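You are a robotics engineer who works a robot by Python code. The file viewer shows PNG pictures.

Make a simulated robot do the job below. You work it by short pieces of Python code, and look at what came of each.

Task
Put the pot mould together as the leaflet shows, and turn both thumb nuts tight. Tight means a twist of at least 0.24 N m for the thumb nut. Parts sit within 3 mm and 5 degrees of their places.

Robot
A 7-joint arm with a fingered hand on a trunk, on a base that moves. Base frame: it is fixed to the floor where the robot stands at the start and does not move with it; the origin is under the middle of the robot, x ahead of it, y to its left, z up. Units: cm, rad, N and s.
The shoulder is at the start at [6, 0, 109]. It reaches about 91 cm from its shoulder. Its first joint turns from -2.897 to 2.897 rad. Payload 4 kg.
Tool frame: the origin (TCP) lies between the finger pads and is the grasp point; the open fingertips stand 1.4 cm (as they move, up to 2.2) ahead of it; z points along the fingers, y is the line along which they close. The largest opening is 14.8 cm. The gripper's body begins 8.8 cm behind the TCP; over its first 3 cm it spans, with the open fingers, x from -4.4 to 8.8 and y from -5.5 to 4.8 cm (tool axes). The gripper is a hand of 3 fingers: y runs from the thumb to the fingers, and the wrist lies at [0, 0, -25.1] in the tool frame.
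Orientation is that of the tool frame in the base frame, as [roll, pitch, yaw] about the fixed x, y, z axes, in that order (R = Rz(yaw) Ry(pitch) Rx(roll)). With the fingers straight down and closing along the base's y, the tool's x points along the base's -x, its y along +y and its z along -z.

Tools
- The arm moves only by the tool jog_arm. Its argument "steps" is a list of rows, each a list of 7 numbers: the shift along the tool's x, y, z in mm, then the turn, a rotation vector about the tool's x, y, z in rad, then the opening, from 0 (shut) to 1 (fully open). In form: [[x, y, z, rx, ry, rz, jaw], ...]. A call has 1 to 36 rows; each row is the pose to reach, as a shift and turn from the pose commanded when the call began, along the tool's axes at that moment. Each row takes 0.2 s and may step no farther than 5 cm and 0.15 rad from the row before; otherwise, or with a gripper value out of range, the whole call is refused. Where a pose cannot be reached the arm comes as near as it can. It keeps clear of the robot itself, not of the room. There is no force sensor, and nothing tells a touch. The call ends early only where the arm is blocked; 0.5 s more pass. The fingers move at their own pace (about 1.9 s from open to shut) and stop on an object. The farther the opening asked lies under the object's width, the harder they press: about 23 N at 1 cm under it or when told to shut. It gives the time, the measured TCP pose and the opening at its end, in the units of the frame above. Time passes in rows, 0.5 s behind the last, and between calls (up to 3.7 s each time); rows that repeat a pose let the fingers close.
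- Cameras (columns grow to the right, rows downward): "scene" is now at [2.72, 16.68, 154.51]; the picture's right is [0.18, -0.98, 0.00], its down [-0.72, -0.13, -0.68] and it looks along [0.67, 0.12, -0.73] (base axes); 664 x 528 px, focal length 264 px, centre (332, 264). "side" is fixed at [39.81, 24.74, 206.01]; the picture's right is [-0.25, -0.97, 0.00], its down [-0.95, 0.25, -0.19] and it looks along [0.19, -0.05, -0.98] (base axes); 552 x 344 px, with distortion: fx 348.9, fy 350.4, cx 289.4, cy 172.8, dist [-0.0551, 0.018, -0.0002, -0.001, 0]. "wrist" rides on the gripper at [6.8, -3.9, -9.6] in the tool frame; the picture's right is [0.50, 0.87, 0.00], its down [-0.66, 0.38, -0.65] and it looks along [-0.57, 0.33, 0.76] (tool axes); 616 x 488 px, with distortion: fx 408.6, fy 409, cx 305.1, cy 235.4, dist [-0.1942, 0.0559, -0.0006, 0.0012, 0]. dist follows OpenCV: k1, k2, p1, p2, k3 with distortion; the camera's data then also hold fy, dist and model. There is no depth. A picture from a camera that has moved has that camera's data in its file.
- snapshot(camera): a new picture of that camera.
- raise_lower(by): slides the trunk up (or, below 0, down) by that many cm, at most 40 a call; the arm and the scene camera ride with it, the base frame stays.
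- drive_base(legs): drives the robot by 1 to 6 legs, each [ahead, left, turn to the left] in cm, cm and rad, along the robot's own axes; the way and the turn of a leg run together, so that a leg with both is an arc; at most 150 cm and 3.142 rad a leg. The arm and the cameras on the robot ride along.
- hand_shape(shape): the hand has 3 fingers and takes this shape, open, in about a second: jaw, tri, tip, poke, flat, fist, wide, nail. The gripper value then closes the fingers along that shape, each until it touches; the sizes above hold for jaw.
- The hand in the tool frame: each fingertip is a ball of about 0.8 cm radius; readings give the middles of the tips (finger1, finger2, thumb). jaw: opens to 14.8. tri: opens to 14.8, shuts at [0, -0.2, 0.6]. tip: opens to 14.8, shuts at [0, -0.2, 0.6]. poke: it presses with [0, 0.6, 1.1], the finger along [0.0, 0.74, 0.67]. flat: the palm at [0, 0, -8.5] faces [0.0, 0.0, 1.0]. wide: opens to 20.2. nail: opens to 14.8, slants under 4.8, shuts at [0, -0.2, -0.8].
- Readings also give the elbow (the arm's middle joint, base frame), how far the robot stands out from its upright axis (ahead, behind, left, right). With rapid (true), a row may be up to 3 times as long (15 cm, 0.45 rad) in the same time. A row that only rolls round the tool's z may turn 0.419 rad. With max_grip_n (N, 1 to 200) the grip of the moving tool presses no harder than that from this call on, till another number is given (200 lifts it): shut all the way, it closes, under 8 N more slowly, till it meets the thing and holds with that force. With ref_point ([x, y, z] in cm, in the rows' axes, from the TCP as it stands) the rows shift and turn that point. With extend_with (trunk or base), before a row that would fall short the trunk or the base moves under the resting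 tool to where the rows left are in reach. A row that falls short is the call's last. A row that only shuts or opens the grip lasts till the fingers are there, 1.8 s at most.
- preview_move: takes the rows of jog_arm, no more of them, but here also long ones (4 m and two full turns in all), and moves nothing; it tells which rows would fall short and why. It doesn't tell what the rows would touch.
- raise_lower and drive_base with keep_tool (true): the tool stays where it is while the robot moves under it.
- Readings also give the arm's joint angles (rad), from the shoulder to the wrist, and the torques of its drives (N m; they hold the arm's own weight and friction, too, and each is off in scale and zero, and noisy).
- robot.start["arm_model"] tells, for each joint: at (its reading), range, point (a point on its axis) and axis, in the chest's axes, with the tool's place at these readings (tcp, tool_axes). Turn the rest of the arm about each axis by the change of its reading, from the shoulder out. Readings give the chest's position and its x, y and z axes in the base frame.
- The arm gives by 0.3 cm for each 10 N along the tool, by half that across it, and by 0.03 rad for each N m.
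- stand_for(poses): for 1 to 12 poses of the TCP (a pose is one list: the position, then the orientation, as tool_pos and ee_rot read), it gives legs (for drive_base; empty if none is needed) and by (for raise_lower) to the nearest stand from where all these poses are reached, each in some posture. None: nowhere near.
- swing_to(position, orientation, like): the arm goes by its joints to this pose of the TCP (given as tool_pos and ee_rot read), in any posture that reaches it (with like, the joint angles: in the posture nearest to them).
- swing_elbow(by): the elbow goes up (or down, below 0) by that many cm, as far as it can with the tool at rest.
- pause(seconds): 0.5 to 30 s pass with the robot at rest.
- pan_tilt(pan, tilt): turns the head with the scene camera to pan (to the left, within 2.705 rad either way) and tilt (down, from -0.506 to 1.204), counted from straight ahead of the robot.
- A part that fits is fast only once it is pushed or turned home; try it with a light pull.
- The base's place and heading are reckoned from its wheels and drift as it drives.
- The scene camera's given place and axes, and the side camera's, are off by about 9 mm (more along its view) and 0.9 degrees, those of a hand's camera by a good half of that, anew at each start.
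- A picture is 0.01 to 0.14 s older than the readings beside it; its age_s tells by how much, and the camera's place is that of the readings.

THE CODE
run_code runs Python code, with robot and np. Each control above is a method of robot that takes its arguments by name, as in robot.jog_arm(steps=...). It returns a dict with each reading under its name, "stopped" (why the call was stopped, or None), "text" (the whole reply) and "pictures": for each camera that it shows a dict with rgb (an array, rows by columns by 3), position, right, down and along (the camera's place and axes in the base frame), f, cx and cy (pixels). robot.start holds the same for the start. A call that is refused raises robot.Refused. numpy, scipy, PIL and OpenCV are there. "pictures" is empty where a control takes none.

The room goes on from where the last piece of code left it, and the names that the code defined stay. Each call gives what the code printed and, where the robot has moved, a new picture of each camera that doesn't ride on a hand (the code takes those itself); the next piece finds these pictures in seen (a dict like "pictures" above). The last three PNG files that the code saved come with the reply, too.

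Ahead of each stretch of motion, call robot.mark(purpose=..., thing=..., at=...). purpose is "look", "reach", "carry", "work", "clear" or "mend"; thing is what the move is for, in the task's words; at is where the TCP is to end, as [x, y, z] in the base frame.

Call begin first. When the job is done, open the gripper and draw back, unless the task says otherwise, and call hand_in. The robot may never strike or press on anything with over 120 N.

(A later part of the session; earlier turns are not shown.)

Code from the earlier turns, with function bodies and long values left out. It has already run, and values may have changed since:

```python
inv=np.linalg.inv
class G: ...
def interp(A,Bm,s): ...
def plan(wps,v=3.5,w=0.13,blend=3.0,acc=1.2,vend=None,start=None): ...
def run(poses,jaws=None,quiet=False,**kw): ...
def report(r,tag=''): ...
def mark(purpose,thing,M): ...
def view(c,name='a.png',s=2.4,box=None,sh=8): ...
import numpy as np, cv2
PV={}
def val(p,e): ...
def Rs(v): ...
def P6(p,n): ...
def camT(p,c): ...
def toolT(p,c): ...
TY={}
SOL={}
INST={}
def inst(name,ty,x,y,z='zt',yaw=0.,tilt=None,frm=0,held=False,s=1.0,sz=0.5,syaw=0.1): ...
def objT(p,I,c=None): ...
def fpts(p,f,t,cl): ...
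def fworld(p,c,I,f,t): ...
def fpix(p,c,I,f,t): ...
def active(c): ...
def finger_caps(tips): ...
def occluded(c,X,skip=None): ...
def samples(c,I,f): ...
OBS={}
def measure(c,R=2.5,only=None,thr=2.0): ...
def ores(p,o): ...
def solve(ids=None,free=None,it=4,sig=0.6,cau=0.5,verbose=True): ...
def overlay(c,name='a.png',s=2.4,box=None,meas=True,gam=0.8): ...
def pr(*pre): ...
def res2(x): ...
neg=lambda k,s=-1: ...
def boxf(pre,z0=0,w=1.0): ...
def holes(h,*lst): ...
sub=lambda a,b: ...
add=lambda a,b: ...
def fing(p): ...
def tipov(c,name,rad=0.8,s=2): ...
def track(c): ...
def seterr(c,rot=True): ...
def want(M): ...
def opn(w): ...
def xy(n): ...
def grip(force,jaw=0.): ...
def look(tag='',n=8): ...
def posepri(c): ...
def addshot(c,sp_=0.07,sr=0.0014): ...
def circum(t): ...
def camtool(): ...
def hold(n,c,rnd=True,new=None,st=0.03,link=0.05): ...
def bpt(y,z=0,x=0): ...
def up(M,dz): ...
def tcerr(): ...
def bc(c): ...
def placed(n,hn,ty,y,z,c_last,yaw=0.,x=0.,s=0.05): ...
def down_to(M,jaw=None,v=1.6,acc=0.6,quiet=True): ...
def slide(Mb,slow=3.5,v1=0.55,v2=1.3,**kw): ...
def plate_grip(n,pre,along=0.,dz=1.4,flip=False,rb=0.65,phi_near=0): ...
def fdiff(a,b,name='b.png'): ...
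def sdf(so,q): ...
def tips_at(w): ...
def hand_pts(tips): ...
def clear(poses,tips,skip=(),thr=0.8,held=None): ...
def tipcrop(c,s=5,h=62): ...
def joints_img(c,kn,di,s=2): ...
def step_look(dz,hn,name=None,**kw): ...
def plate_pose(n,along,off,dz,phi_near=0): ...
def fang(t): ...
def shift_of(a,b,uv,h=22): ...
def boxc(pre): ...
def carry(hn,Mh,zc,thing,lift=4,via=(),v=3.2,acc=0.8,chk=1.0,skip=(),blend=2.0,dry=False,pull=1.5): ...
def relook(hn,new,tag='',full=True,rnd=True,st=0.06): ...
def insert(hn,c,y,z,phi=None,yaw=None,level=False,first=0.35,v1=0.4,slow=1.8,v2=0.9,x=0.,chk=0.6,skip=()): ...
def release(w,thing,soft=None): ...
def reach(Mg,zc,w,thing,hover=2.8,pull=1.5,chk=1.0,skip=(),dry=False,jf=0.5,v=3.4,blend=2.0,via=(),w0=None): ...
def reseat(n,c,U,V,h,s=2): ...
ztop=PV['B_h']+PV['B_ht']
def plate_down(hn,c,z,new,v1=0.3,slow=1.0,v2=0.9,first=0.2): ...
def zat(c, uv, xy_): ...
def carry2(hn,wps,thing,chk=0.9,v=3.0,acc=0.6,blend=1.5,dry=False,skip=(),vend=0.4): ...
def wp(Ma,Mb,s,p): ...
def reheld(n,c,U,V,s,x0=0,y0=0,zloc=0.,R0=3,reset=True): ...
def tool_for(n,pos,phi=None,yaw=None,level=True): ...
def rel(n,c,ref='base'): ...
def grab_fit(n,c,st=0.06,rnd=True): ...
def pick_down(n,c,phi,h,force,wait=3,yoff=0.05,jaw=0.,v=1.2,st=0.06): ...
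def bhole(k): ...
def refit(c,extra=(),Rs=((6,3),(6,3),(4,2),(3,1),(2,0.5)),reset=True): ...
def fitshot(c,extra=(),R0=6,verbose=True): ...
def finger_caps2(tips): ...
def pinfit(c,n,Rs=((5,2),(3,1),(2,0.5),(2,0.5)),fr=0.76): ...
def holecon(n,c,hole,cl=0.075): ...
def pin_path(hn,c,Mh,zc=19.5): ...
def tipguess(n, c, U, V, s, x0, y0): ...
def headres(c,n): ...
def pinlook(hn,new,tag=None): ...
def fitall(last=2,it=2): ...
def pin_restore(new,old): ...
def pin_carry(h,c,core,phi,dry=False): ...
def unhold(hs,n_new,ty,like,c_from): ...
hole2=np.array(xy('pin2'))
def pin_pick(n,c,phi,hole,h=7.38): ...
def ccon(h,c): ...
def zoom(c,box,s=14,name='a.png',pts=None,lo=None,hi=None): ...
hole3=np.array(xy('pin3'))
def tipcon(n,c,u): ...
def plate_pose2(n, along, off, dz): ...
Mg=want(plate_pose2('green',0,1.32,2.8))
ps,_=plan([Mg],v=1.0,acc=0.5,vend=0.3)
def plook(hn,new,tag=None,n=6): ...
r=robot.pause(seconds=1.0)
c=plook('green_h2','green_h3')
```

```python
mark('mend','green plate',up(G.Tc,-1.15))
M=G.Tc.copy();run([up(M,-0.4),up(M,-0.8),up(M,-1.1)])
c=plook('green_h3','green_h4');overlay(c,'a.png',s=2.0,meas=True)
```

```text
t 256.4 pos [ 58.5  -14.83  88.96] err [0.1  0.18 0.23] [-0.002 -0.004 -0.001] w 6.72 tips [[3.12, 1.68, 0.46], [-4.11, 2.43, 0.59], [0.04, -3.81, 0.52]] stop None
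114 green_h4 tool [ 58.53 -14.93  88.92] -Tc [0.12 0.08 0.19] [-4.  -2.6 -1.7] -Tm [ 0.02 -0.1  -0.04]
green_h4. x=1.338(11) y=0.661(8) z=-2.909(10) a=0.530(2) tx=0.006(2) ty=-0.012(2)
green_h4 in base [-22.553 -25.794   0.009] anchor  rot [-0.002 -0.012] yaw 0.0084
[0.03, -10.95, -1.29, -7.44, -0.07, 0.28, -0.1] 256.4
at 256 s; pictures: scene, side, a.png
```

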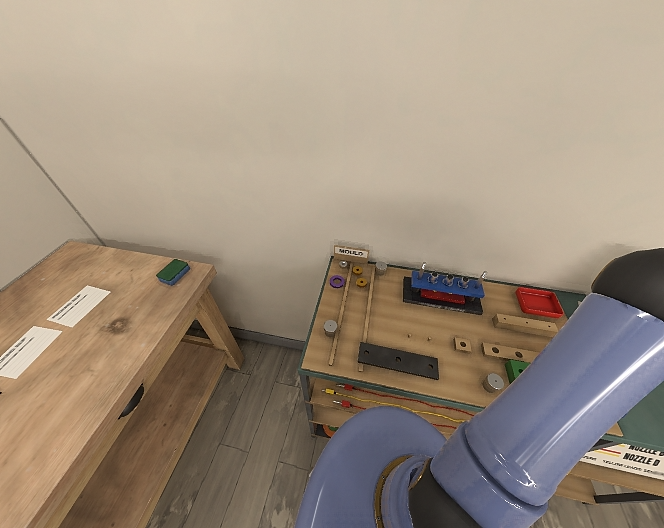

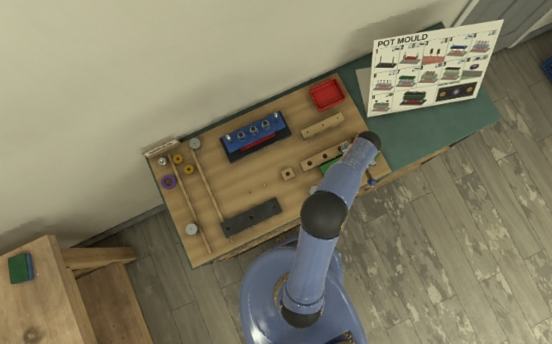

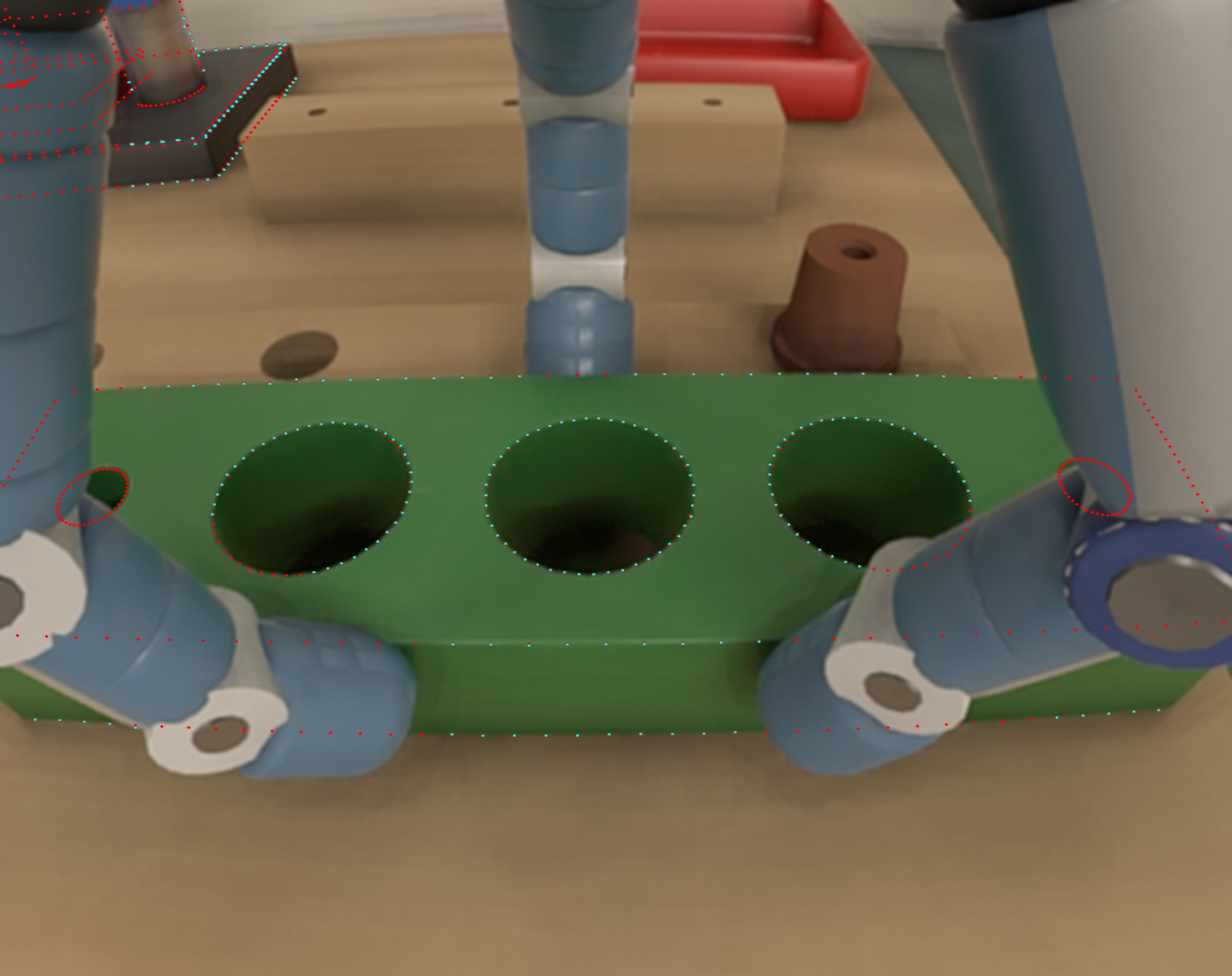

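```python
for i in range(30,55):
    cc=G.shots[i]
    if cc['cam']=='wrist' and 'r' in cc:
        H=[I for I in active(cc) if I['held']]
        print(i,cc['tag'],cc['r']['time_s'],cc['r']['shape'],cc['Tc'][2,3].round(2),cc['r']['grip_width'],cc['r']['fingertips'],[[round(PV[I['name']+k],2) for k in('.y','.z','.tx')] for I in H])
print(robot.start['text'][:1500])
```

```text
30 red lifted 50.8 jaw 90.26 3.48 [[2.01, 1.24, 0.67], [-1.93, 1.14, 0.63], [0.01, -2.95, 0.56]] []
31 after slip 50.8 jaw 90.26 3.48 [[0.6928000000000001, 0.4, 0.6], [-0.6928000000000001, 0.4, 0.6], [0, -0.8, 0.6]] []
32 nail 9.4 55.4 nail 92.48 9.47 [[4.69, 2.66, 0.6], [-4.64, 2.64, 0.61], [0.01, -5.61, 0.54]] []
33 nail 7 56.4 nail 92.48 7.02 [[3.35, 1.91, 0.55], [-3.36, 1.93, 0.43], [0.0, -4.11, 0.51]] []
34 red low3 58.5 nail 87.06 9.04 [[4.6, 2.68, 0.68], [-4.62, 2.73, 0.62], [-0.01, -5.39, 0.63]] []
35 red grip2 59.8 nail 87.06 7.83 [[4.18, 2.39, 0.59], [-3.56, 2.13, 0.35], [-0.02, -4.93, 0.61]] [[np.float64(-1.26), np.float64(-1.39), np.float64(-0.0)]]
36 step 60.5 nail 87.31 7.18 [[3.39, 2.26, 0.44], [-2.83, 1.85, -0.05], [0.02, -4.75, 0.61]] [[np.float64(-1.26), np.float64(-1.34), np.float64(-0.0)]]
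37 step 61.0 nail 87.46 7.16 [[3.28, 2.23, 0.47], [-2.79, 1.97, -0.09], [0.02, -4.75, 0.61]] [[np.float64(-1.28), np.float64(-1.36), np.float64(-0.01)]]
38 jaw again 65.0 jaw 91.18 14.23 [[7.11, 4.1, 0.52], [-7.0, 3.99, 0.52], [0.0, -8.08, 0.53]] []
39 red low4 67.2 jaw 87.25 9.17 [[4.59, 2.75, 0.58], [-4.62, 2.69, 0.61], [-0.13, -5.35, 0.61]] []
40 red grip3 69.5 jaw 87.25 7.36 [[3.71, 2.24, 0.61], [-3.5, 2.15, 0.65], [-0.11, -4.77, 0.52]] [[np.float64(-1.25), np.float64(-1.4), np.float64(0.0)]]
41 step 70.2 jaw 87.55 7.32 [[3.8, 2.24, 0.63], [-3.5, 2.23, 0.57], [-0.11, -4.77, 0.52]] [[np.float64(-1.21), np.float64(-1.45), np.float64(0.0)]]
42 step 70.9 jaw 87.95 6.95 [[3.76, 2.13, 0.6], [-3.39, 1.96, 0.62], [0.04, -4.45, 0.56]] [[np.float64(-1.27), np.float64(-1.8), np.float64(-0.09)]]
43 red reopen 73.3 jaw 87.27 8.7 [[4.39, 2.52, 0.64], [-4.44, 2.61, 0.63], [0.01, -5.2, 0.6]] []
44 red pressed 75.3 jaw 86.37 7.18 [[3.39, 2.17, 0.45], [-3.31, 2.17, 0.53], [0.02, -4.61, 0.53]] [[np.float64(-1.2), np.float64(-1.27), np.float64(0.0)]]
45 step 76.9 jaw 87.32 7.33 [[3.62, 2.27, 0.46], [-3.6, 2.19, 0.67], [0.0, -4.61, 0.6]] [[np.float64(-1.21), np.float64(-1.37), np.float64(-0.0)]]
46 step 78.2 jaw 87.57 7.33 [[3.69, 2.33, 0.58], [-3.63, 2.27, 0.55], [0.06, -4.54, 0.57]] [[np.float64(-1.14), np.float64(-1.52), np.float64(-0.02)]]
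47 step 81.8 jaw 87.07 6.97 [[3.25, 2.06, 0.53], [-3.26, 2.11, 0.46], [0.06, -4.54, 0.57]] [[np.float64(-1.24), np.float64(-1.31), np.float64(-0.01)]]
48 step 82.3 jaw 87.32 6.98 [[3.3, 2.04, 0.41], [-3.25, 2.13, 0.55], [0.06, -4.54, 0.57]] [[np.float64(-1.25), np.float64(-1.35), np.float64(-0.0)]]
49 step 82.9 jaw 87.57 6.98 [[3.3, 2.04, 0.41], [-3.25, 2.13, 0.55], [0.06, -4.54, 0.57]] [[np.float64(-1.28), np.float64(-1.37), np.float64(-0.0)]]
50 step 83.5 jaw 87.87 6.98 [[3.3, 2.04, 0.41], [-3.25, 2.13, 0.55], [0.06, -4.54, 0.57]] [[np.float64(-1.28), np.float64(-1.37), np.float64(-0.0)]]
51 step 84.1 jaw 88.27 6.98 [[3.3, 2.04, 0.41], [-3.25, 2.13, 0.55], [0.06, -4.54, 0.57]] [[np.float64(-1.28), np.float64(-1.39), np.float64(0.0)]]
52 red over pins 89.9 jaw 93.32 6.97 [[3.3, 2.04, 0.41], [-3.25, 2.13, 0.55], [0.06, -4.54, 0.57]] [[np.float64(-1.31), np.float64(-1.4), np.float64(-0.01)]]
53 red on pins 91.8 jaw 91.25 6.97 [[3.3, 2.04, 0.41], [-3.3, 2.02, 0.54], [-0.03, -4.72, 0.53]] [[np.float64(-1.31), np.float64(-1.39), np.float64(0.01)]]
54 red seated 93.2 jaw 88.67 6.98 [[3.3, 2.04, 0.41], [-3.3, 2.02, 0.54], [-0.03, -4.72, 0.53]] [[np.float64(-1.29), np.float64(-1.37), np.float64(0.0)]]
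time_s: 0.0
tool_pos: [37.96, 10.92, 119.38]
ee_rot: [-3.14, 0.0, 3.141]
grip_width: 14.81
shape: jaw
fingertips: [[7.03, 4.06, 0.58], [-7.14, 4.06, 0.58], [0.04, -8.27, 0.69]]
joint angles: [-0.445, -0.068, -0.108, 1.703, -0.007, 1.506, -1.234]
joint torques: [-0.32, -4.56, 0.21, -9.09, -0.14, -0.07, -0.08]
elbow: [7.24, 0.25, 142.61]
trunk travel left (down, up): [-52.5, 6.5]
robot x, y, heading: [0.13, -0.02, -0.004]
stands out: [46.3, 28.5, 33.8, 26.1]
chest position: [0.01, 0.06, 108.96]
chest axes: [[1.0, 0.0, 0.0], [0.0, 1.0, -0.0001], [0.0, 0.0001, 1.0]]
head pan, tilt: [0.178, 0.817]
at 256 s; pictures: none, as the robot has not moved
```

```python
M=G.Tc.copy();M1=M.copy();M1[0,3]-=2.0;M1[2,3]+=0.2
mark('mend','green plate',M1)
ps,_=plan([M1],v=0.7,acc=0.35,vend=0.35)
run(ps+[M1],[G.jaw]*len(ps)+[opn(8.9)])
c=look('green slid');Mp=objT(PV,INST['green_h4'],G.shots[114]);INST['green_h4']['to']=c['id']-1
inst('green2','green',Mp[0,3]-2.0,Mp[1,3],yaw=np.arctan2(Mp[1,0],Mp[0,0]),frm=c['id'],s=0.5,syaw=0.05)
fitshot(c,['green2'],R0=8);pr('green2.');track(c);overlay(c,'a.png',s=2.0,meas=True)
```

```text
t 258.7 pos [ 56.4  -14.81  88.85] err [-0.    0.2  -0.08] [-0.    -0.003 -0.001] w 8.93 tips [[4.49, 2.6, 0.61], [-4.72, 2.7, 0.6], [0.03, -5.27, 0.64]] stop None
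green2. x=57.957(38) y=-14.968(29) a=-0.010(1)
115 green slid tool [ 56.37 -14.93  88.87] -Tc [-0.03  0.08 -0.05] [ 0.6 -2.9 -0.8] -Tm [-0.03 -0.12  0.02]
at 259 s; pictures: scene, side, a.png
```

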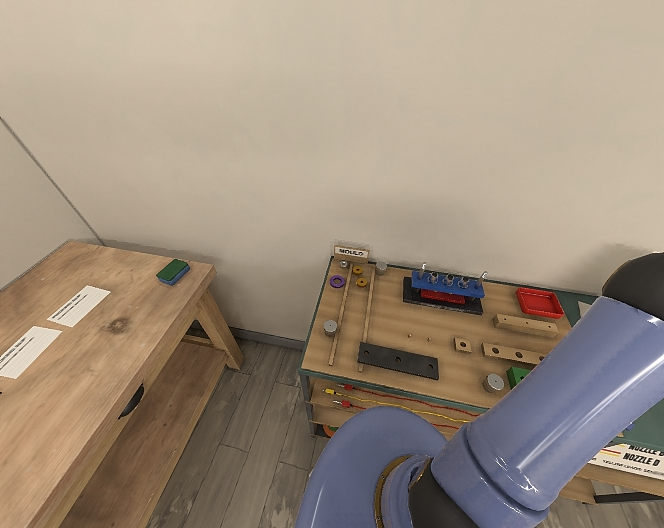

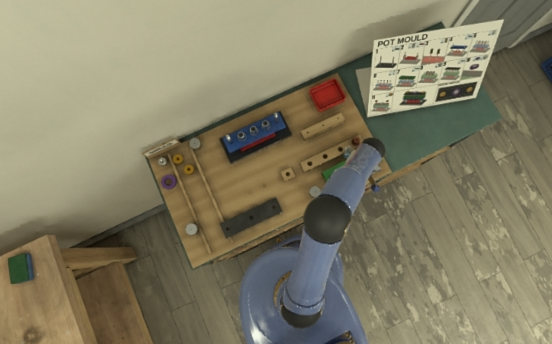

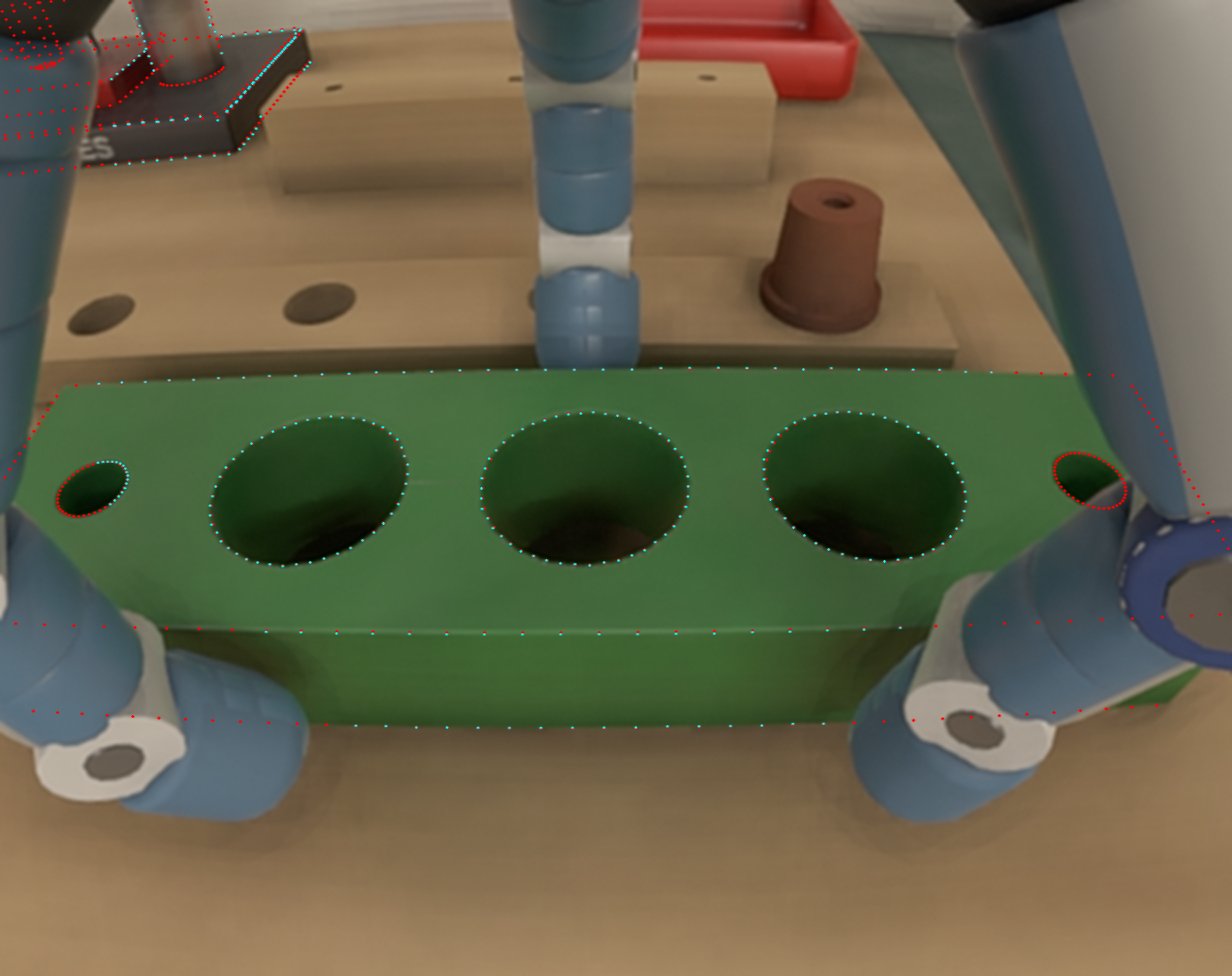

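```python
seterr(c,False);Mg=want(plate_pose('green2',0,1.22,2.1,phi_near=-90));print(Mg[:3,3])
A=G.Tc.copy();Mh=up(Mg,2.9)
M0=up(A,2.4);M1=interp(A,Mg,0.5);M1[2,3]=PV['zt']+5.9;M2=up(Mg,3.7)
wps=[M0,M1,M2,Mh];poses,pg=plan(wps,v=2.5,acc=0.8,vend=0.6,blend=0.8)
clear([A]+poses,tips_at(9.2),thr=1.0);clear([Mh,Mg],tips_at(9.2),thr=1.0);print(len(poses))
```

```text
[ 59.212 -15.057  88.152]
clear {'f1tip-green2': '0.67@0%', 'f1-green2': '0.54@0%', 'f2tip-green2': '0.27@0%', 'f2-green2': '0.20@0%', 'thtip-green2': '0.68@0%', 'th-green2': '0.55@0%'}
clear {'f1tip-green2': '0.38@50%', 'f1tip-table': '0.75@83%', 'f1-green2': '0.24@67%', 'f1-corerack': '1.00@83%', 'f2tip-green2': '0.38@50%', 'f2tip-table': '0.75@83%', 'f2-green2': '0.24@67%', 'f2-pot': '0.91@83%', 'thtip-green2': '0.57@67%', 'thtip-table': '0.75@83%', 'th-green2': '0.49@67%'}
12
at 259 s; pictures: none, as the robot has not moved
```

```python
mark('mend','green plate',Mg)
run(poses,[opn(9.3)]*len(poses))
c=look('green hover2');fitshot(c,['green2']);fitall(2,2);pr('green2.','gr_');track(c);overlay(c,'a.png',s=2.0,meas=True)
```

```text
t 261.4 pos [ 59.11 -14.78  91.08] err [-0.11  0.28  0.03] [ 0.     0.003 -0.001] w 9.24 tips [[4.63, 2.7, 0.51], [-4.72, 2.7, 0.6], [-0.04, -5.35, 0.57]] stop None
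fit n 35141 median 0.23 px >1px 0.07
green2. x=57.986(30) y=-14.924(26) a=-0.009(1)
gr_ L=20.992(14) W=5.565(6) h=2.947(8) r1=0.642(4) r2=1.635(2)
116 green hover2 tool [ 59.1  -14.94  91.05] -Tc [-0.11  0.11  0.  ] [-0.2  1.8 -0.2] -Tm [-0.   -0.16 -0.03]
at 261 s; pictures: scene, side, a.png
```

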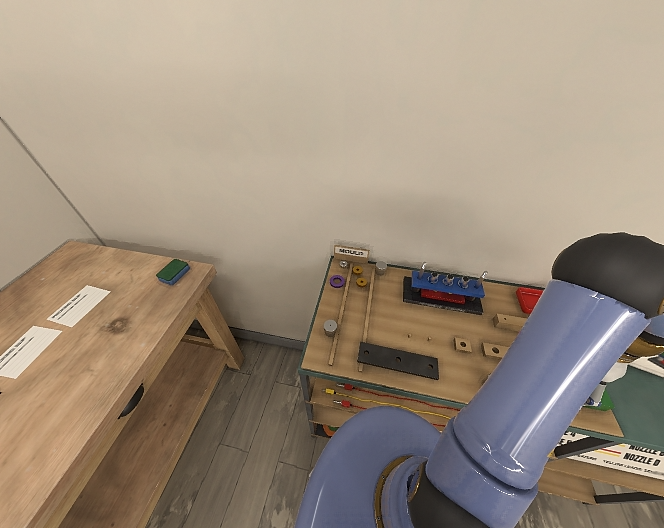

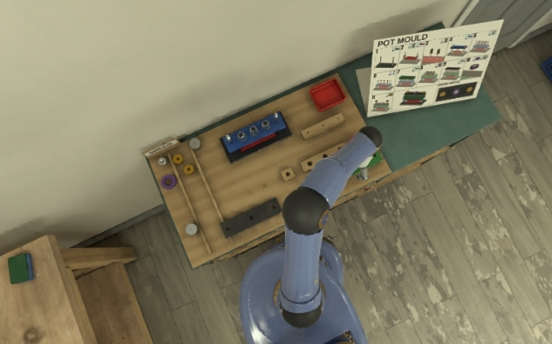

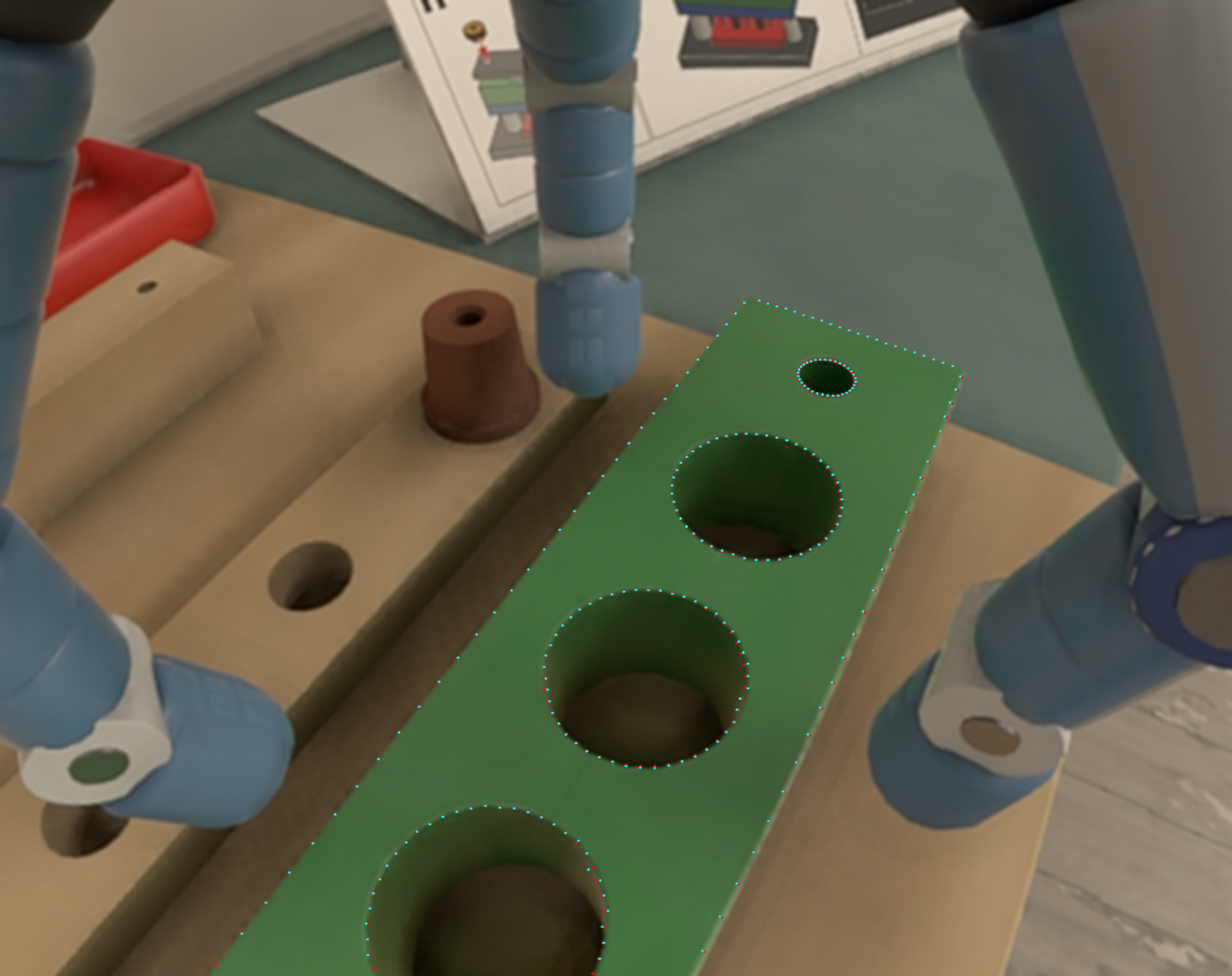

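```python
seterr(c);Mg=want(plate_pose('green2',0,1.25,2.1,phi_near=-90))
ps,_=plan([Mg],v=1.0,acc=0.5,vend=0.35)
run(ps+[Mg]*8,[G.jaw]*len(ps)+[opn(5.2)]*8,max_grip_n=40)
c=look('green grip2');c['load']=True;posepri(c);grab_fit('green2',c,st=0.03,rnd=False);track(c);print(G.last['joint torques']);overlay(c,'a.png',s=2.0,meas=True)
```

```text
t 265.0 pos [ 59.59 -14.85  88.3 ] err [0.25 0.2  0.2 ] [-0.     0.002 -0.001] w 6.34 tips [[1.99, 1.73, 0.3], [-2.12, 1.84, 0.26], [-0.09, -4.77, 0.54]] stop None
green2_h. x=0.027(8) y=-1.491(12) z=-2.169(10) a=1.571(1) tx=-0.005(4) ty=0.004(1)
117 green grip2 tool [ 59.47 -14.83  88.22] -Tc [0.13 0.22 0.12] [ 0.2  2.4 -0.3] -Tm [-0.12  0.02 -0.08]
[0.32, -10.72, -3.59, -5.27, -0.69, 0.17, -0.04]
at 265 s; pictures: scene, side, a.png
```

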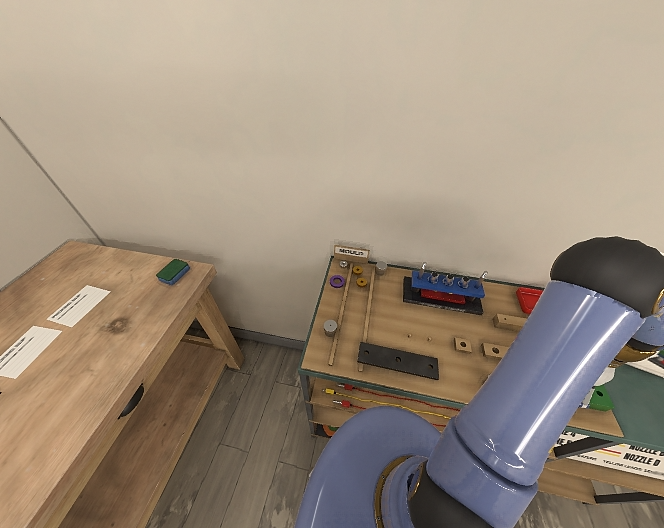

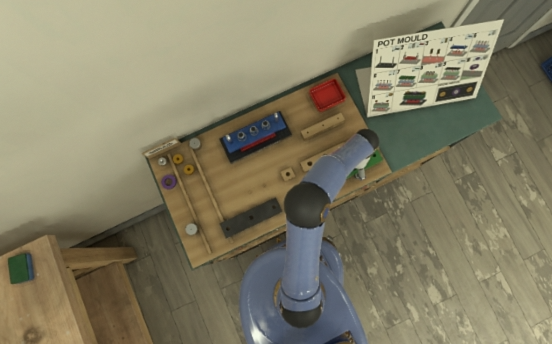

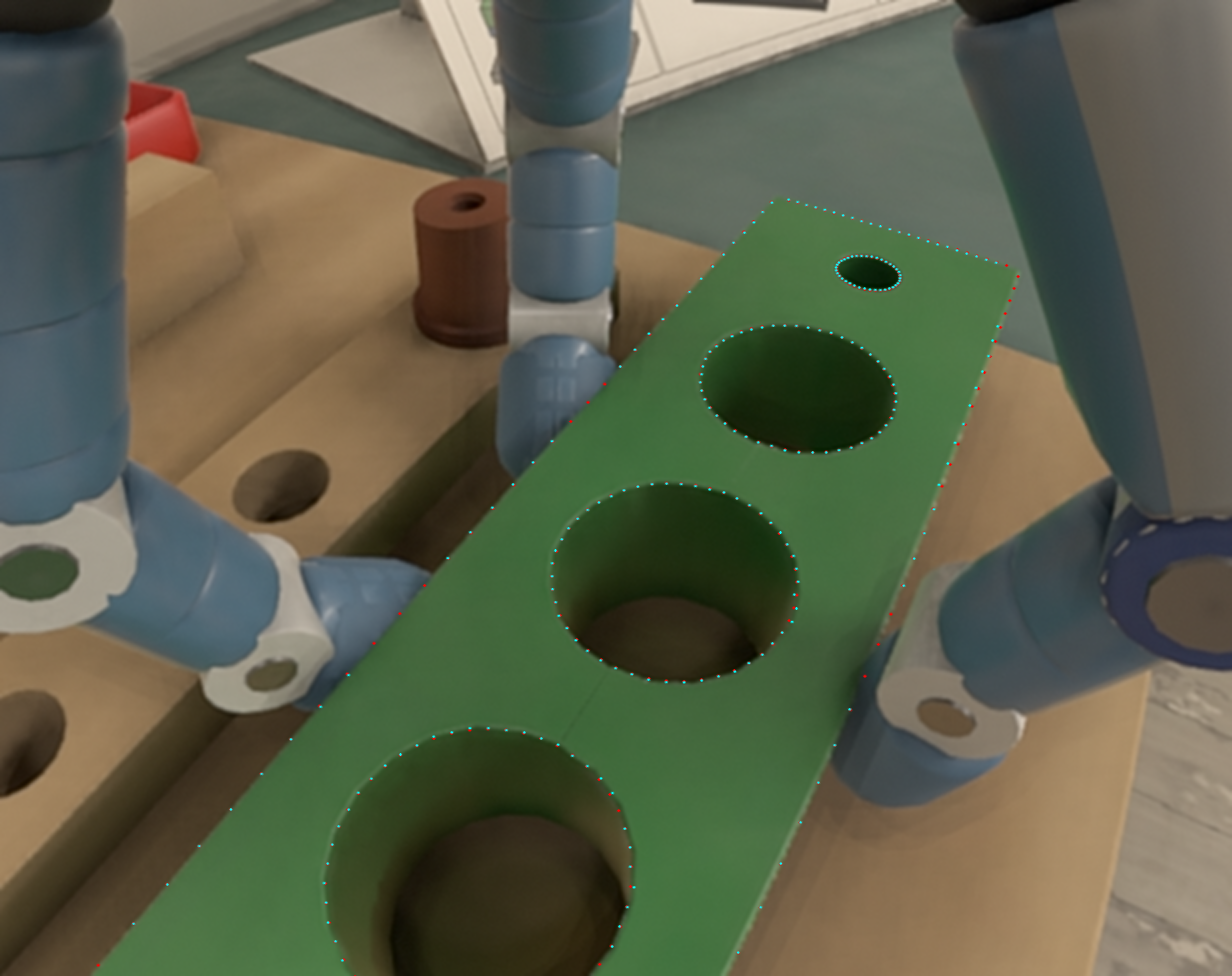

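```python
mark('carry','green plate',bpt(0,18))
M=G.Tc.copy();run([up(M,0.3),up(M,0.7),up(M,1.2)])
c=plook('green2_h','green2_h2')
r=robot.pause(seconds=1.0);G.last=r;report(r)
c=plook('green2_h2','green2_h3')
```

```text
t 266.2 pos [ 59.4  -15.02  89.22] err [ 0.06  0.03 -0.08] [ 0.002 -0.002 -0.001] w 6.41 tips [[1.95, 1.59, 0.33], [-2.1, 1.66, 0.38], [-0.02, -4.9, 0.6]] stop None
118 green2_h2 tool [ 59.38 -14.97  89.21] -Tc [ 0.03  0.08 -0.09] [ 0.7 -2.2  0. ] -Tm [-0.03  0.04 -0.01]
green2_h2. x=0.015(10) y=-1.641(13) z=-2.237(13) a=1.572(1) tx=-0.002(4) ty=0.007(1)
green2_h2 in base [-24.812 -25.762   0.966] anchor  rot [ 0.008 -0.002] yaw 0.0074
[-0.2, -12.48, -3.37, -9.22, -0.14, -0.09, -0.08] 266.2
 t 267.2 pos [ 59.28 -14.82  89.27] err [-0.06  0.23 -0.03] [ 0.002 -0.002 -0.001] w 6.4 tips [[1.95, 1.59, 0.33], [-2.18, 1.68, 0.42], [-0.02, -4.9, 0.6]] stop None
119 green2_h3 tool [ 59.22 -14.87  89.33] -Tc [-0.12  0.18  0.03] [ 0.9 -1.6 -0.8] -Tm [-0.06 -0.06  0.06]
green2_h3. x=0.017(9) y=-1.645(12) z=-2.223(10) a=1.570(1) tx=-0.001(4) ty=0.006(1)
green2_h3 in base [-24.973 -25.665   1.102] anchor  rot [ 0.008 -0.003] yaw 0.0048
[-0.24, -12.73, -3.51, -9.09, -0.18, -0.05, -0.07] 267.2
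at 267 s; pictures: scene, side
```

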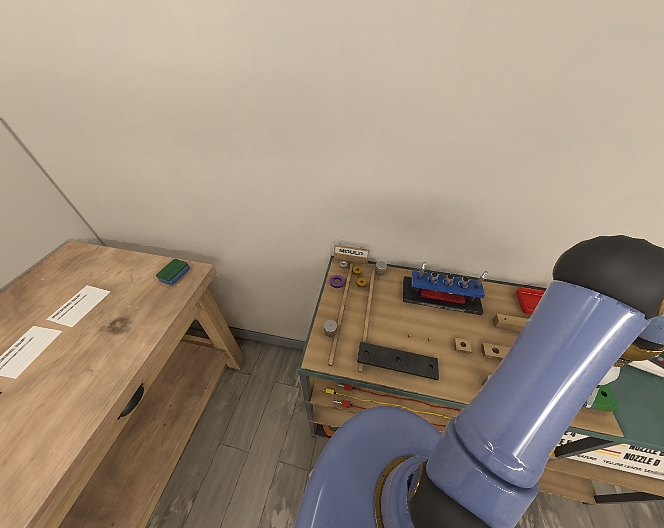

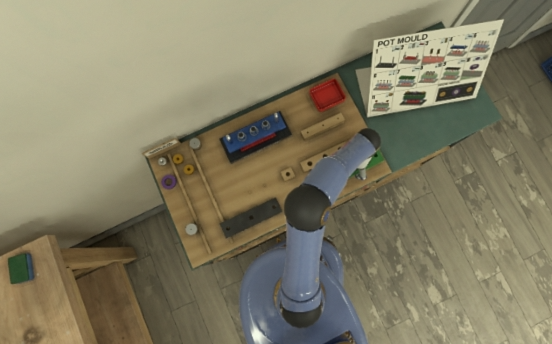

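```python
hn='green2_h3';tcerr();G.e=G.e+[0,0,-0.1]
Mh=want(tool_for(hn,bpt(0,ztop+0.8),yaw=PV['base.a'],level=True));print(Mh,ztop)
A=G.Tc.copy();M0=up(A,6);M1=interp(A,Mh,0.3);M1[2,3]=Mh[2,3]-2.5;M2=interp(A,Mh,0.62);M2[2,3]=Mh[2,3]+2.0;M3=interp(A,Mh,0.97);M3[2,3]=Mh[2,3]+2.2
wps=[M0,M1,M2,M3,up(Mh,1.0),Mh]
carry2(hn,wps,'green plate',chk=1.5,v=2.4,acc=0.45,blend=2.0,dry=True)
```

```text
[[  0.014   1.      0.001  84.541]
 [  1.     -0.014  -0.006  10.362]
 [ -0.006   0.001  -1.    103.116]
 [  0.      0.      0.      1.   ]] 14.037278995665538
clear {'HELD-base2': '0.92@99%', 'HELD-base4': '0.92@99%'}
at 267 s; pictures: none, as the robot has not moved
```

```python
carry2(hn,wps,'green plate',chk=0.5,v=2.4,acc=0.45,blend=2.0)
c=plook(hn,'green2_h4');overlay(c,'a.png',s=2.0,meas=True)
```

```text
clear {}
 t 272.9 pos [ 84.77  10.63 103.2 ] err [0.22 0.27 0.08] [-0.001 -0.005  0.001] w 6.21 tips [[1.52, 1.62, 0.16], [-1.5, 1.59, 0.11], [-0.02, -4.9, 0.6]] stop None
120 green2_h4 tool [ 84.58  10.59 103.18] -Tc [0.04 0.23 0.06] [-1.5 -4.   2.9] -Tm [-0.19 -0.04 -0.02]
green2_h4. x=0.033(9) y=-1.630(11) z=-2.243(10) a=1.557(1) tx=0.009(4) ty=0.027(1)
green2_h4 in base [ 0.026  0.131 14.926] anchor  rot [ 0.019 -0.014] yaw -0.0105
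[-0.4, -15.85, -3.51, -10.89, -0.2, 0.04, -0.07] 272.9
at 273 s; pictures: scene, side, a.png
```

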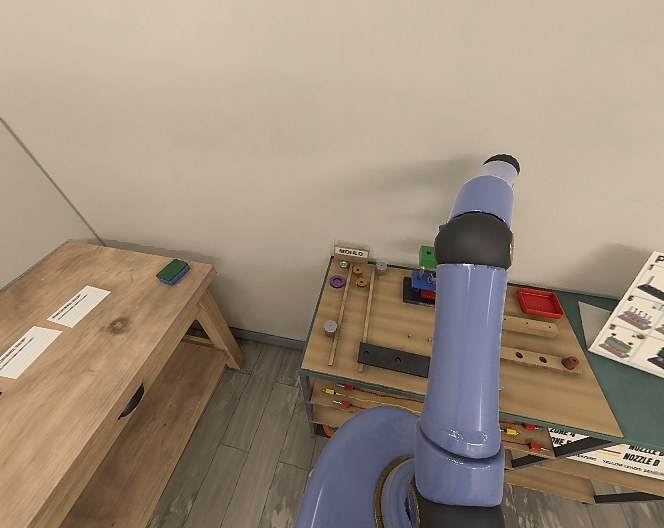

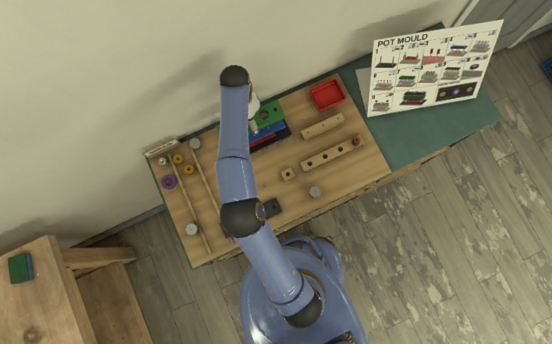

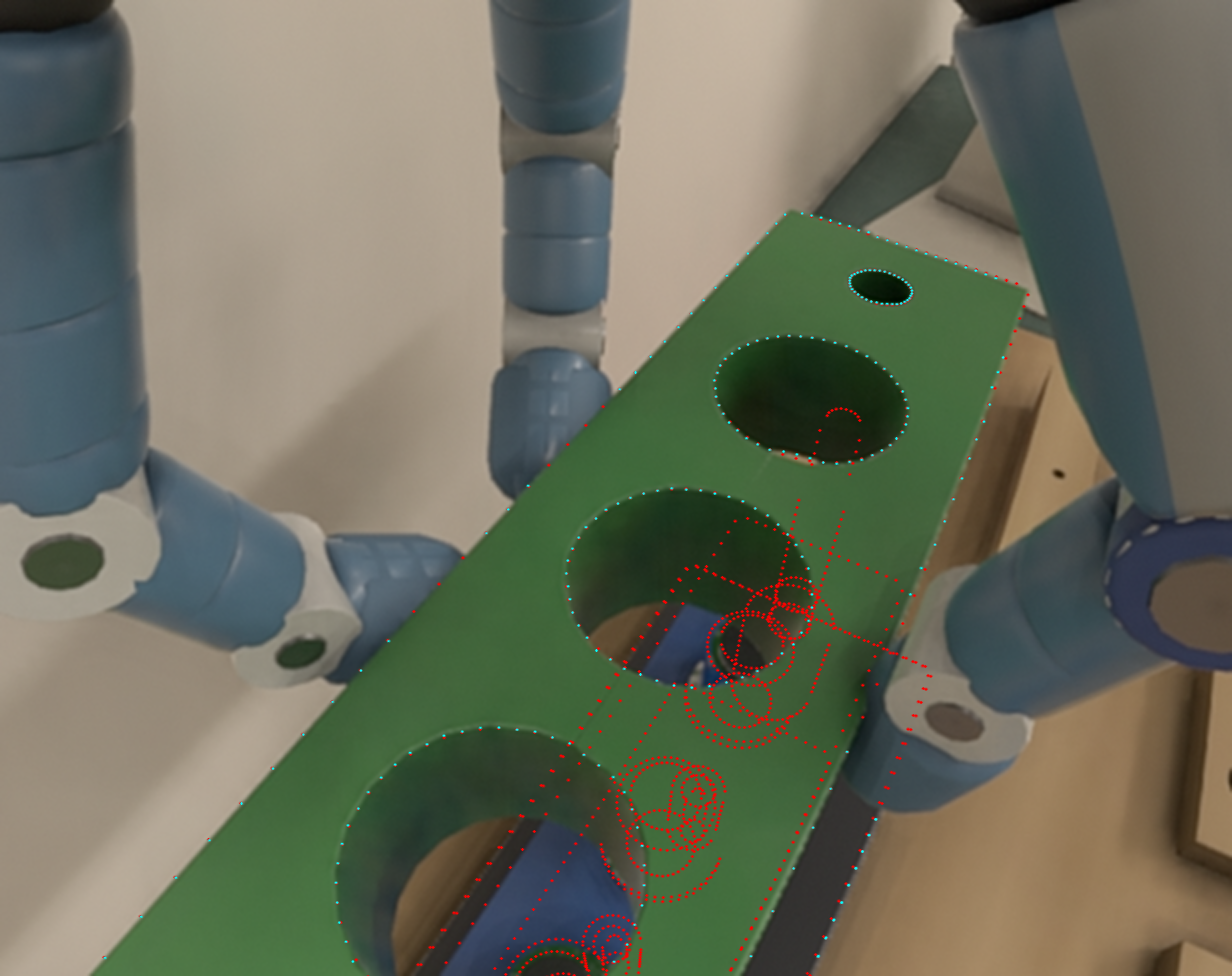

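```python
HOLES={'green':[(-4.5,1.5),(0,1.5),(4.5,1.5)]}
def occluded(c,X,skip=None):
    Mc=camT(PV,c);v=Mc[:3,3]-X;L=np.linalg.norm(v,axis=1);v/=L[:,None]
    s=np.r_[np.arange(0.25,3,0.1),np.arange(3,22,0.2)];Q=X[:,None]+v[:,None]*np.minimum(s[None],L[:,None])[...,None];occ=np.zeros(len(X),bool)
    for I in active(c):
        M=objT(PV,I,c);q=(Q-M[:3,3])@M[:3,:3];g=-0.06 if I is skip else 0.08
        for so in SOL.get(I['ty'],[]):
            a=[val(PV,e) for e in so[1:]]
            if so[0]=='c': ins=(np.hypot(q[...,0]-a[0],q[...,1]-a[1])<a[4]+g)&(q[...,2]>a[2])&(q[...,2]<a[3]+g)
            else: ins=(np.abs(q[...,0]-a[0])<a[4]/2+g)&(np.abs(q[...,1]-a[1])<a[5]/2+g)&(q[...,2]>a[2])&(q[...,2]<a[3]+g)
            if I is not skip:
                for y,r in HOLES.get(I['ty'],[]): ins&=np.hypot(q[...,0],q[...,1]-y)>r
            occ|=ins.any(1)
    Mt=toolT(PV,c) if not c.get('pre') else Mc@inv(G.TN@P6(PV,'m'))
    Xt=(X-Mt[:3,3])@Mt[:3,:3];ct=(Mc[:3,3]-Mt[:3,3])@Mt[:3,:3]
    for a,b,r in finger_caps(c['r']['fingertips']):
        for w in np.linspace(0,1,9):
            o=a+(b-a)*w;d=Xt-ct;Ln=np.linalg.norm(d,axis=1);d=d/Ln[:,None];u=np.clip(d@(o-ct),0,Ln-0.0)
            occ|=np.linalg.norm(ct+d*u[:,None]-o,axis=1)<r
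    return occ
# rack holes as extra landmarks
TY['rhole']=[('c',0,0,0,0.295,'all',1.0)]
for k,hh in enumerate((np.array(xy('pin1')),hole2,hole3)):
    inst('rh%d'%k,'rhole',hh[0],hh[1],z=lambda p:p['zt']+3.0,frm=(86,103,110)[k],s=0.02)
for i in(86,91,103,110,111,112): measure(G.shots[i],2,only=['rh0','rh1','rh2'])
solve(free=lambda k:k.startswith('rh'),it=2);pr('rh')
fitshot(c,['green2_h4'],R0=3);track(c);rel('green2_h4',c);pr('s%d_'%c['id']);print([(o['I']['name'],o['fi'],len(o['t'])) for o in OBS[c['id']] if not o['I']['held']])
overlay(c,'a.png',s=3.5,box=(170,200,560,488),meas=True)
```

```text
fit n 112 median 0.48 px >1px 0.04
rh 0.x=75.662(9) 0.y=-6.476(8) 0.a=-0.001(100) 1.x=75.583(11) 1.y=-12.468(11) 1.a=-0.000(100) 2.x=75.494(15) 2.y=-18.479(12) 2.a=-0.000(100)
120 green2_h4 tool [ 84.65  10.54 103.16] -Tc [0.11 0.18 0.05] [-1.7 -3.8  3.3] -Tm [-0.11 -0.08 -0.04]
green2_h4 in base [ 0.102  0.088 14.915] anchor  rot [ 0.019 -0.014] yaw -0.0101
s120_ 0=0.136(23) 1=0.070(25) 2=0.047(34) 3=0.000(1) 4=0.000(1) 5=0.000(1)
[('base', 3, 12), ('base', 4, 12), ('base', 9, 9), ('base', 10, 9), ('blueP', 2, 11), ('coreL', 0, 13), ('coreR', 0, 12), ('pinL', 0, 9), ('pinR', 1, 4)]
at 273 s; pictures: a.png
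```

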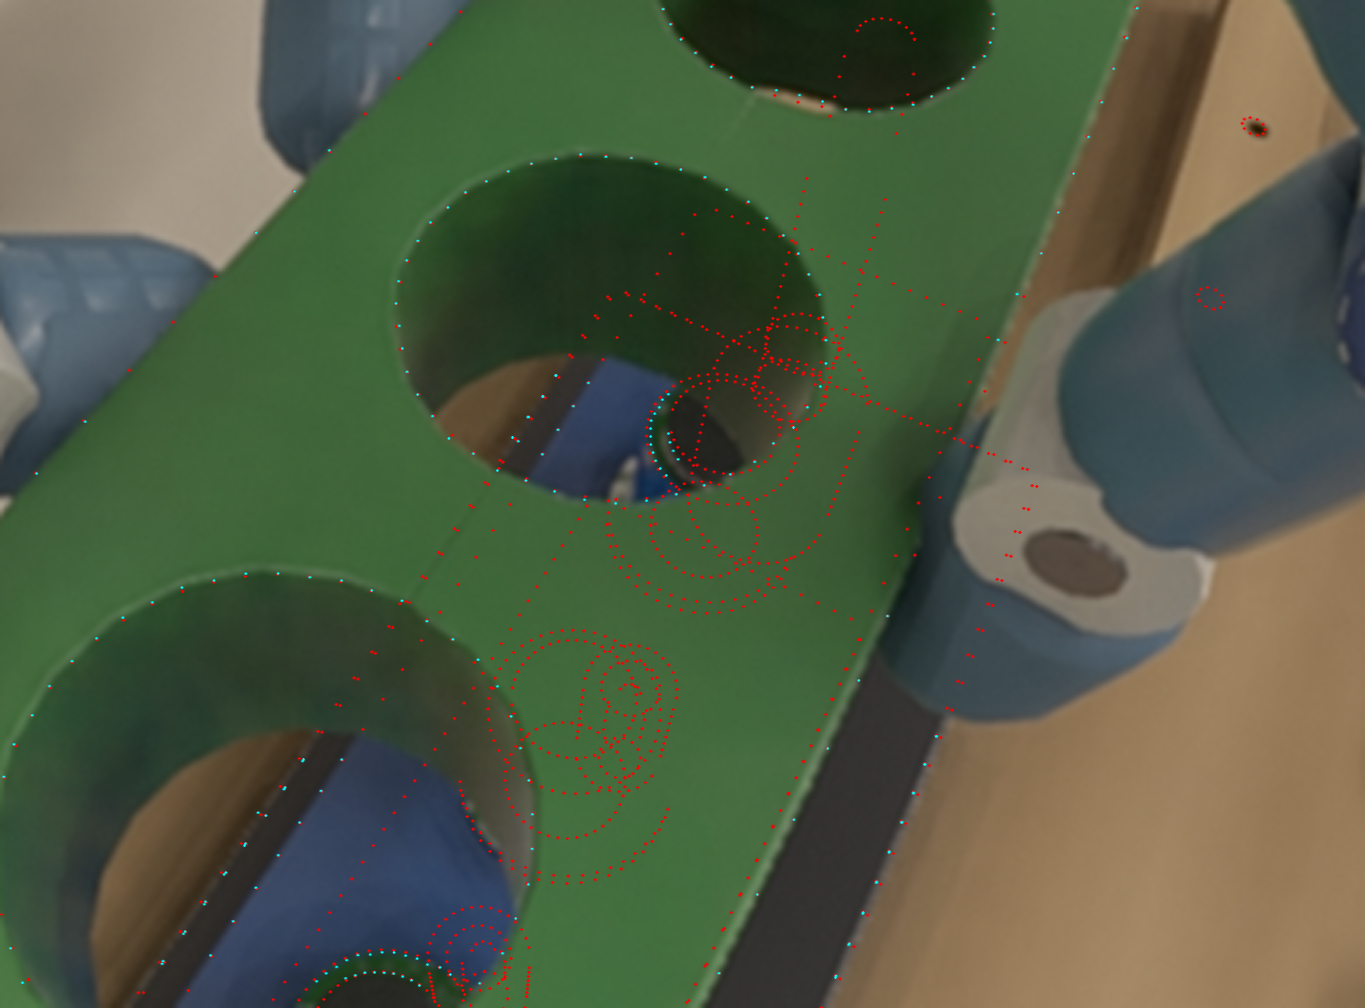

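```python
hn='green2_h4';seterr(c)
Mb=want(tool_for(hn,bpt(0,12.55),yaw=PV['base.a'],level=True));Ma=Mb.copy();Ma[2,3]=G.Tc[2,3]-0.35
run([Ma]+[interp(Ma,Mb,q) for q in (0.13,0.28,0.45,0.65,0.85,1.0)])
c=plook(hn,'green2_h5');overlay(c,'a.png',s=2.0,meas=True)
```

```text
t 274.7 pos [ 84.48  10.44 100.7 ] err [ 0.01  0.11 -0.03] [-0.001 -0.001 -0.001] w 6.2 tips [[1.52, 1.62, 0.16], [-1.5, 1.59, 0.11], [-0.02, -4.9, 0.6]] stop None
121 green2_h5 tool [ 84.52  10.66 100.79] -Tc [0.06 0.33 0.06] [-1.1  0.3 -1.5] -Tm [0.04 0.22 0.09]
green2_h5. x=0.036(9) y=-1.632(11) z=-2.249(10) a=1.556(1) tx=0.010(4) ty=0.026(1)
green2_h5 in base [-0.071  0.15  12.565] anchor  rot [-0.     0.003] yaw -0.0058
[-0.55, -16.25, -3.53, -10.66, -0.24, -0.07, -0.08] 274.7
at 275 s; pictures: scene, side, a.png
```

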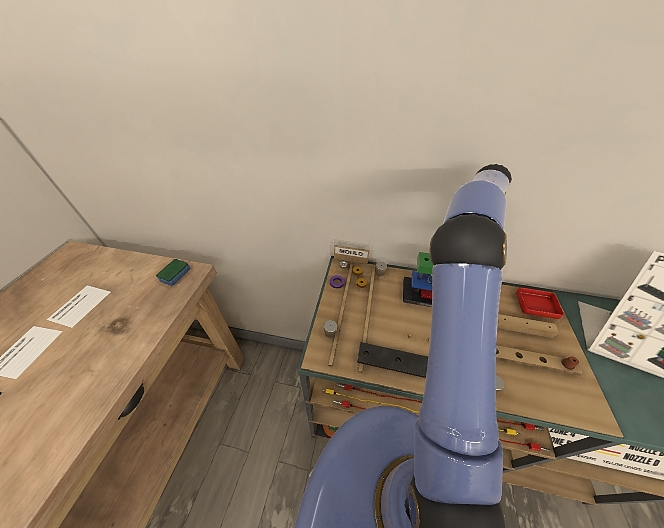

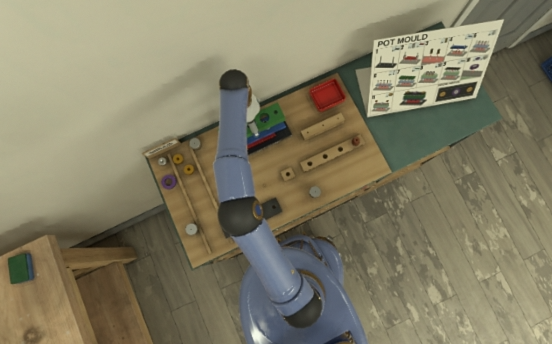

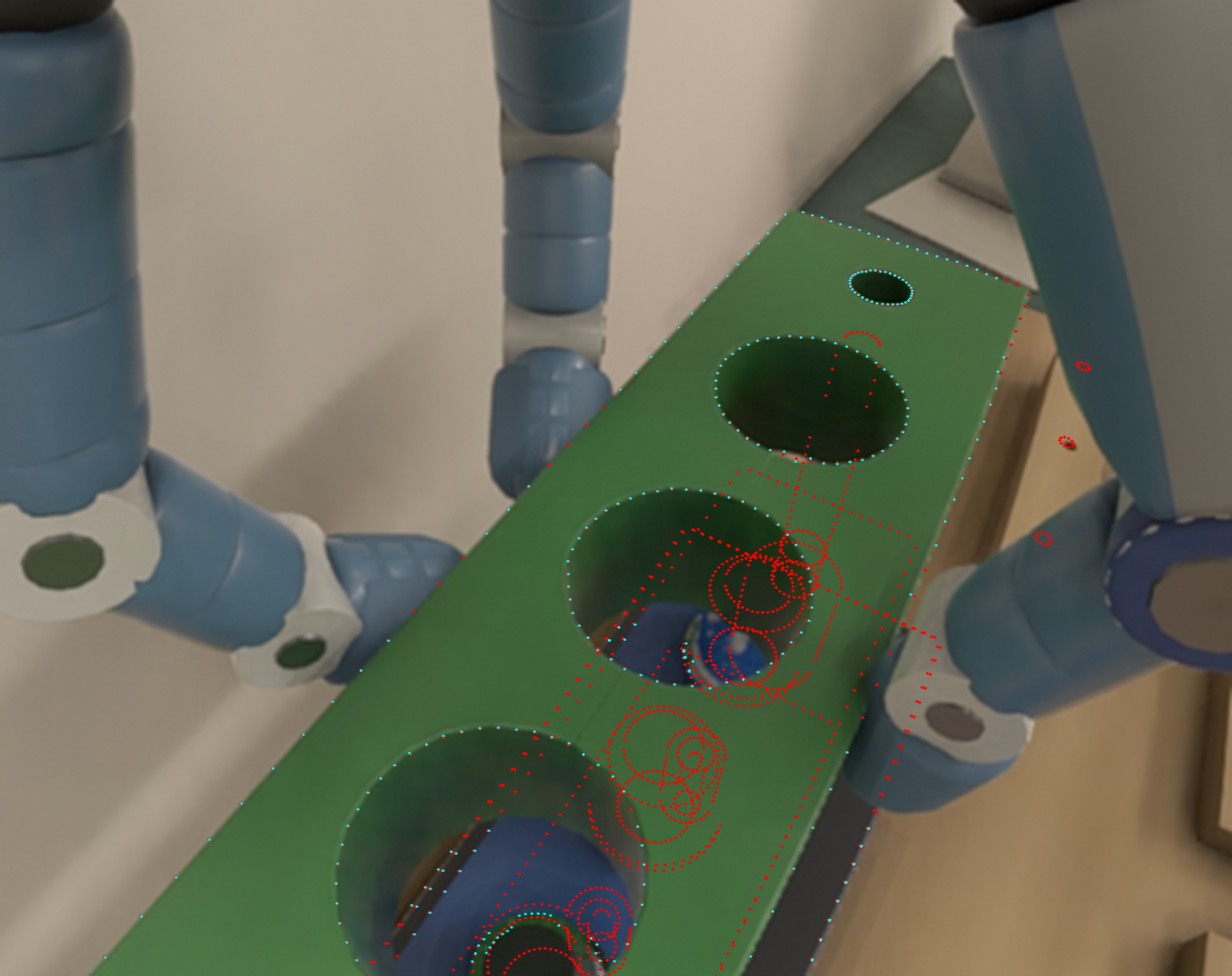

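```python
overlay(c,'a.png',s=6,box=(180,390,340,488),meas=True);view(c,'b.png',6,box=(180,390,340,488))
c['skip']={'coreL','pinL','coreM','pinM'}
refit(c,['green2_h5'],Rs=((4,2),(3,1),(2,0.5)));track(c);rel('green2_h5',c);pr('s%d_'%c['id'])
overlay(c,'c.png',s=3.5,box=(170,200,560,488),meas=True)
```

```text
121 green2_h5 tool [ 84.54  10.6  100.79] -Tc [0.07 0.26 0.06] [-1.4  0.1 -1.4] -Tm [0.05 0.15 0.09]
green2_h5 in base [-0.059  0.084 12.561] anchor  rot [-0.001  0.003] yaw -0.0057
s121_ 0=0.006(26) 1=0.140(31) 2=0.014(43) 3=-0.001(1) 4=-0.000(1) 5=-0.000(1)
at 275 s; pictures: a.png, b.png, c.png
```

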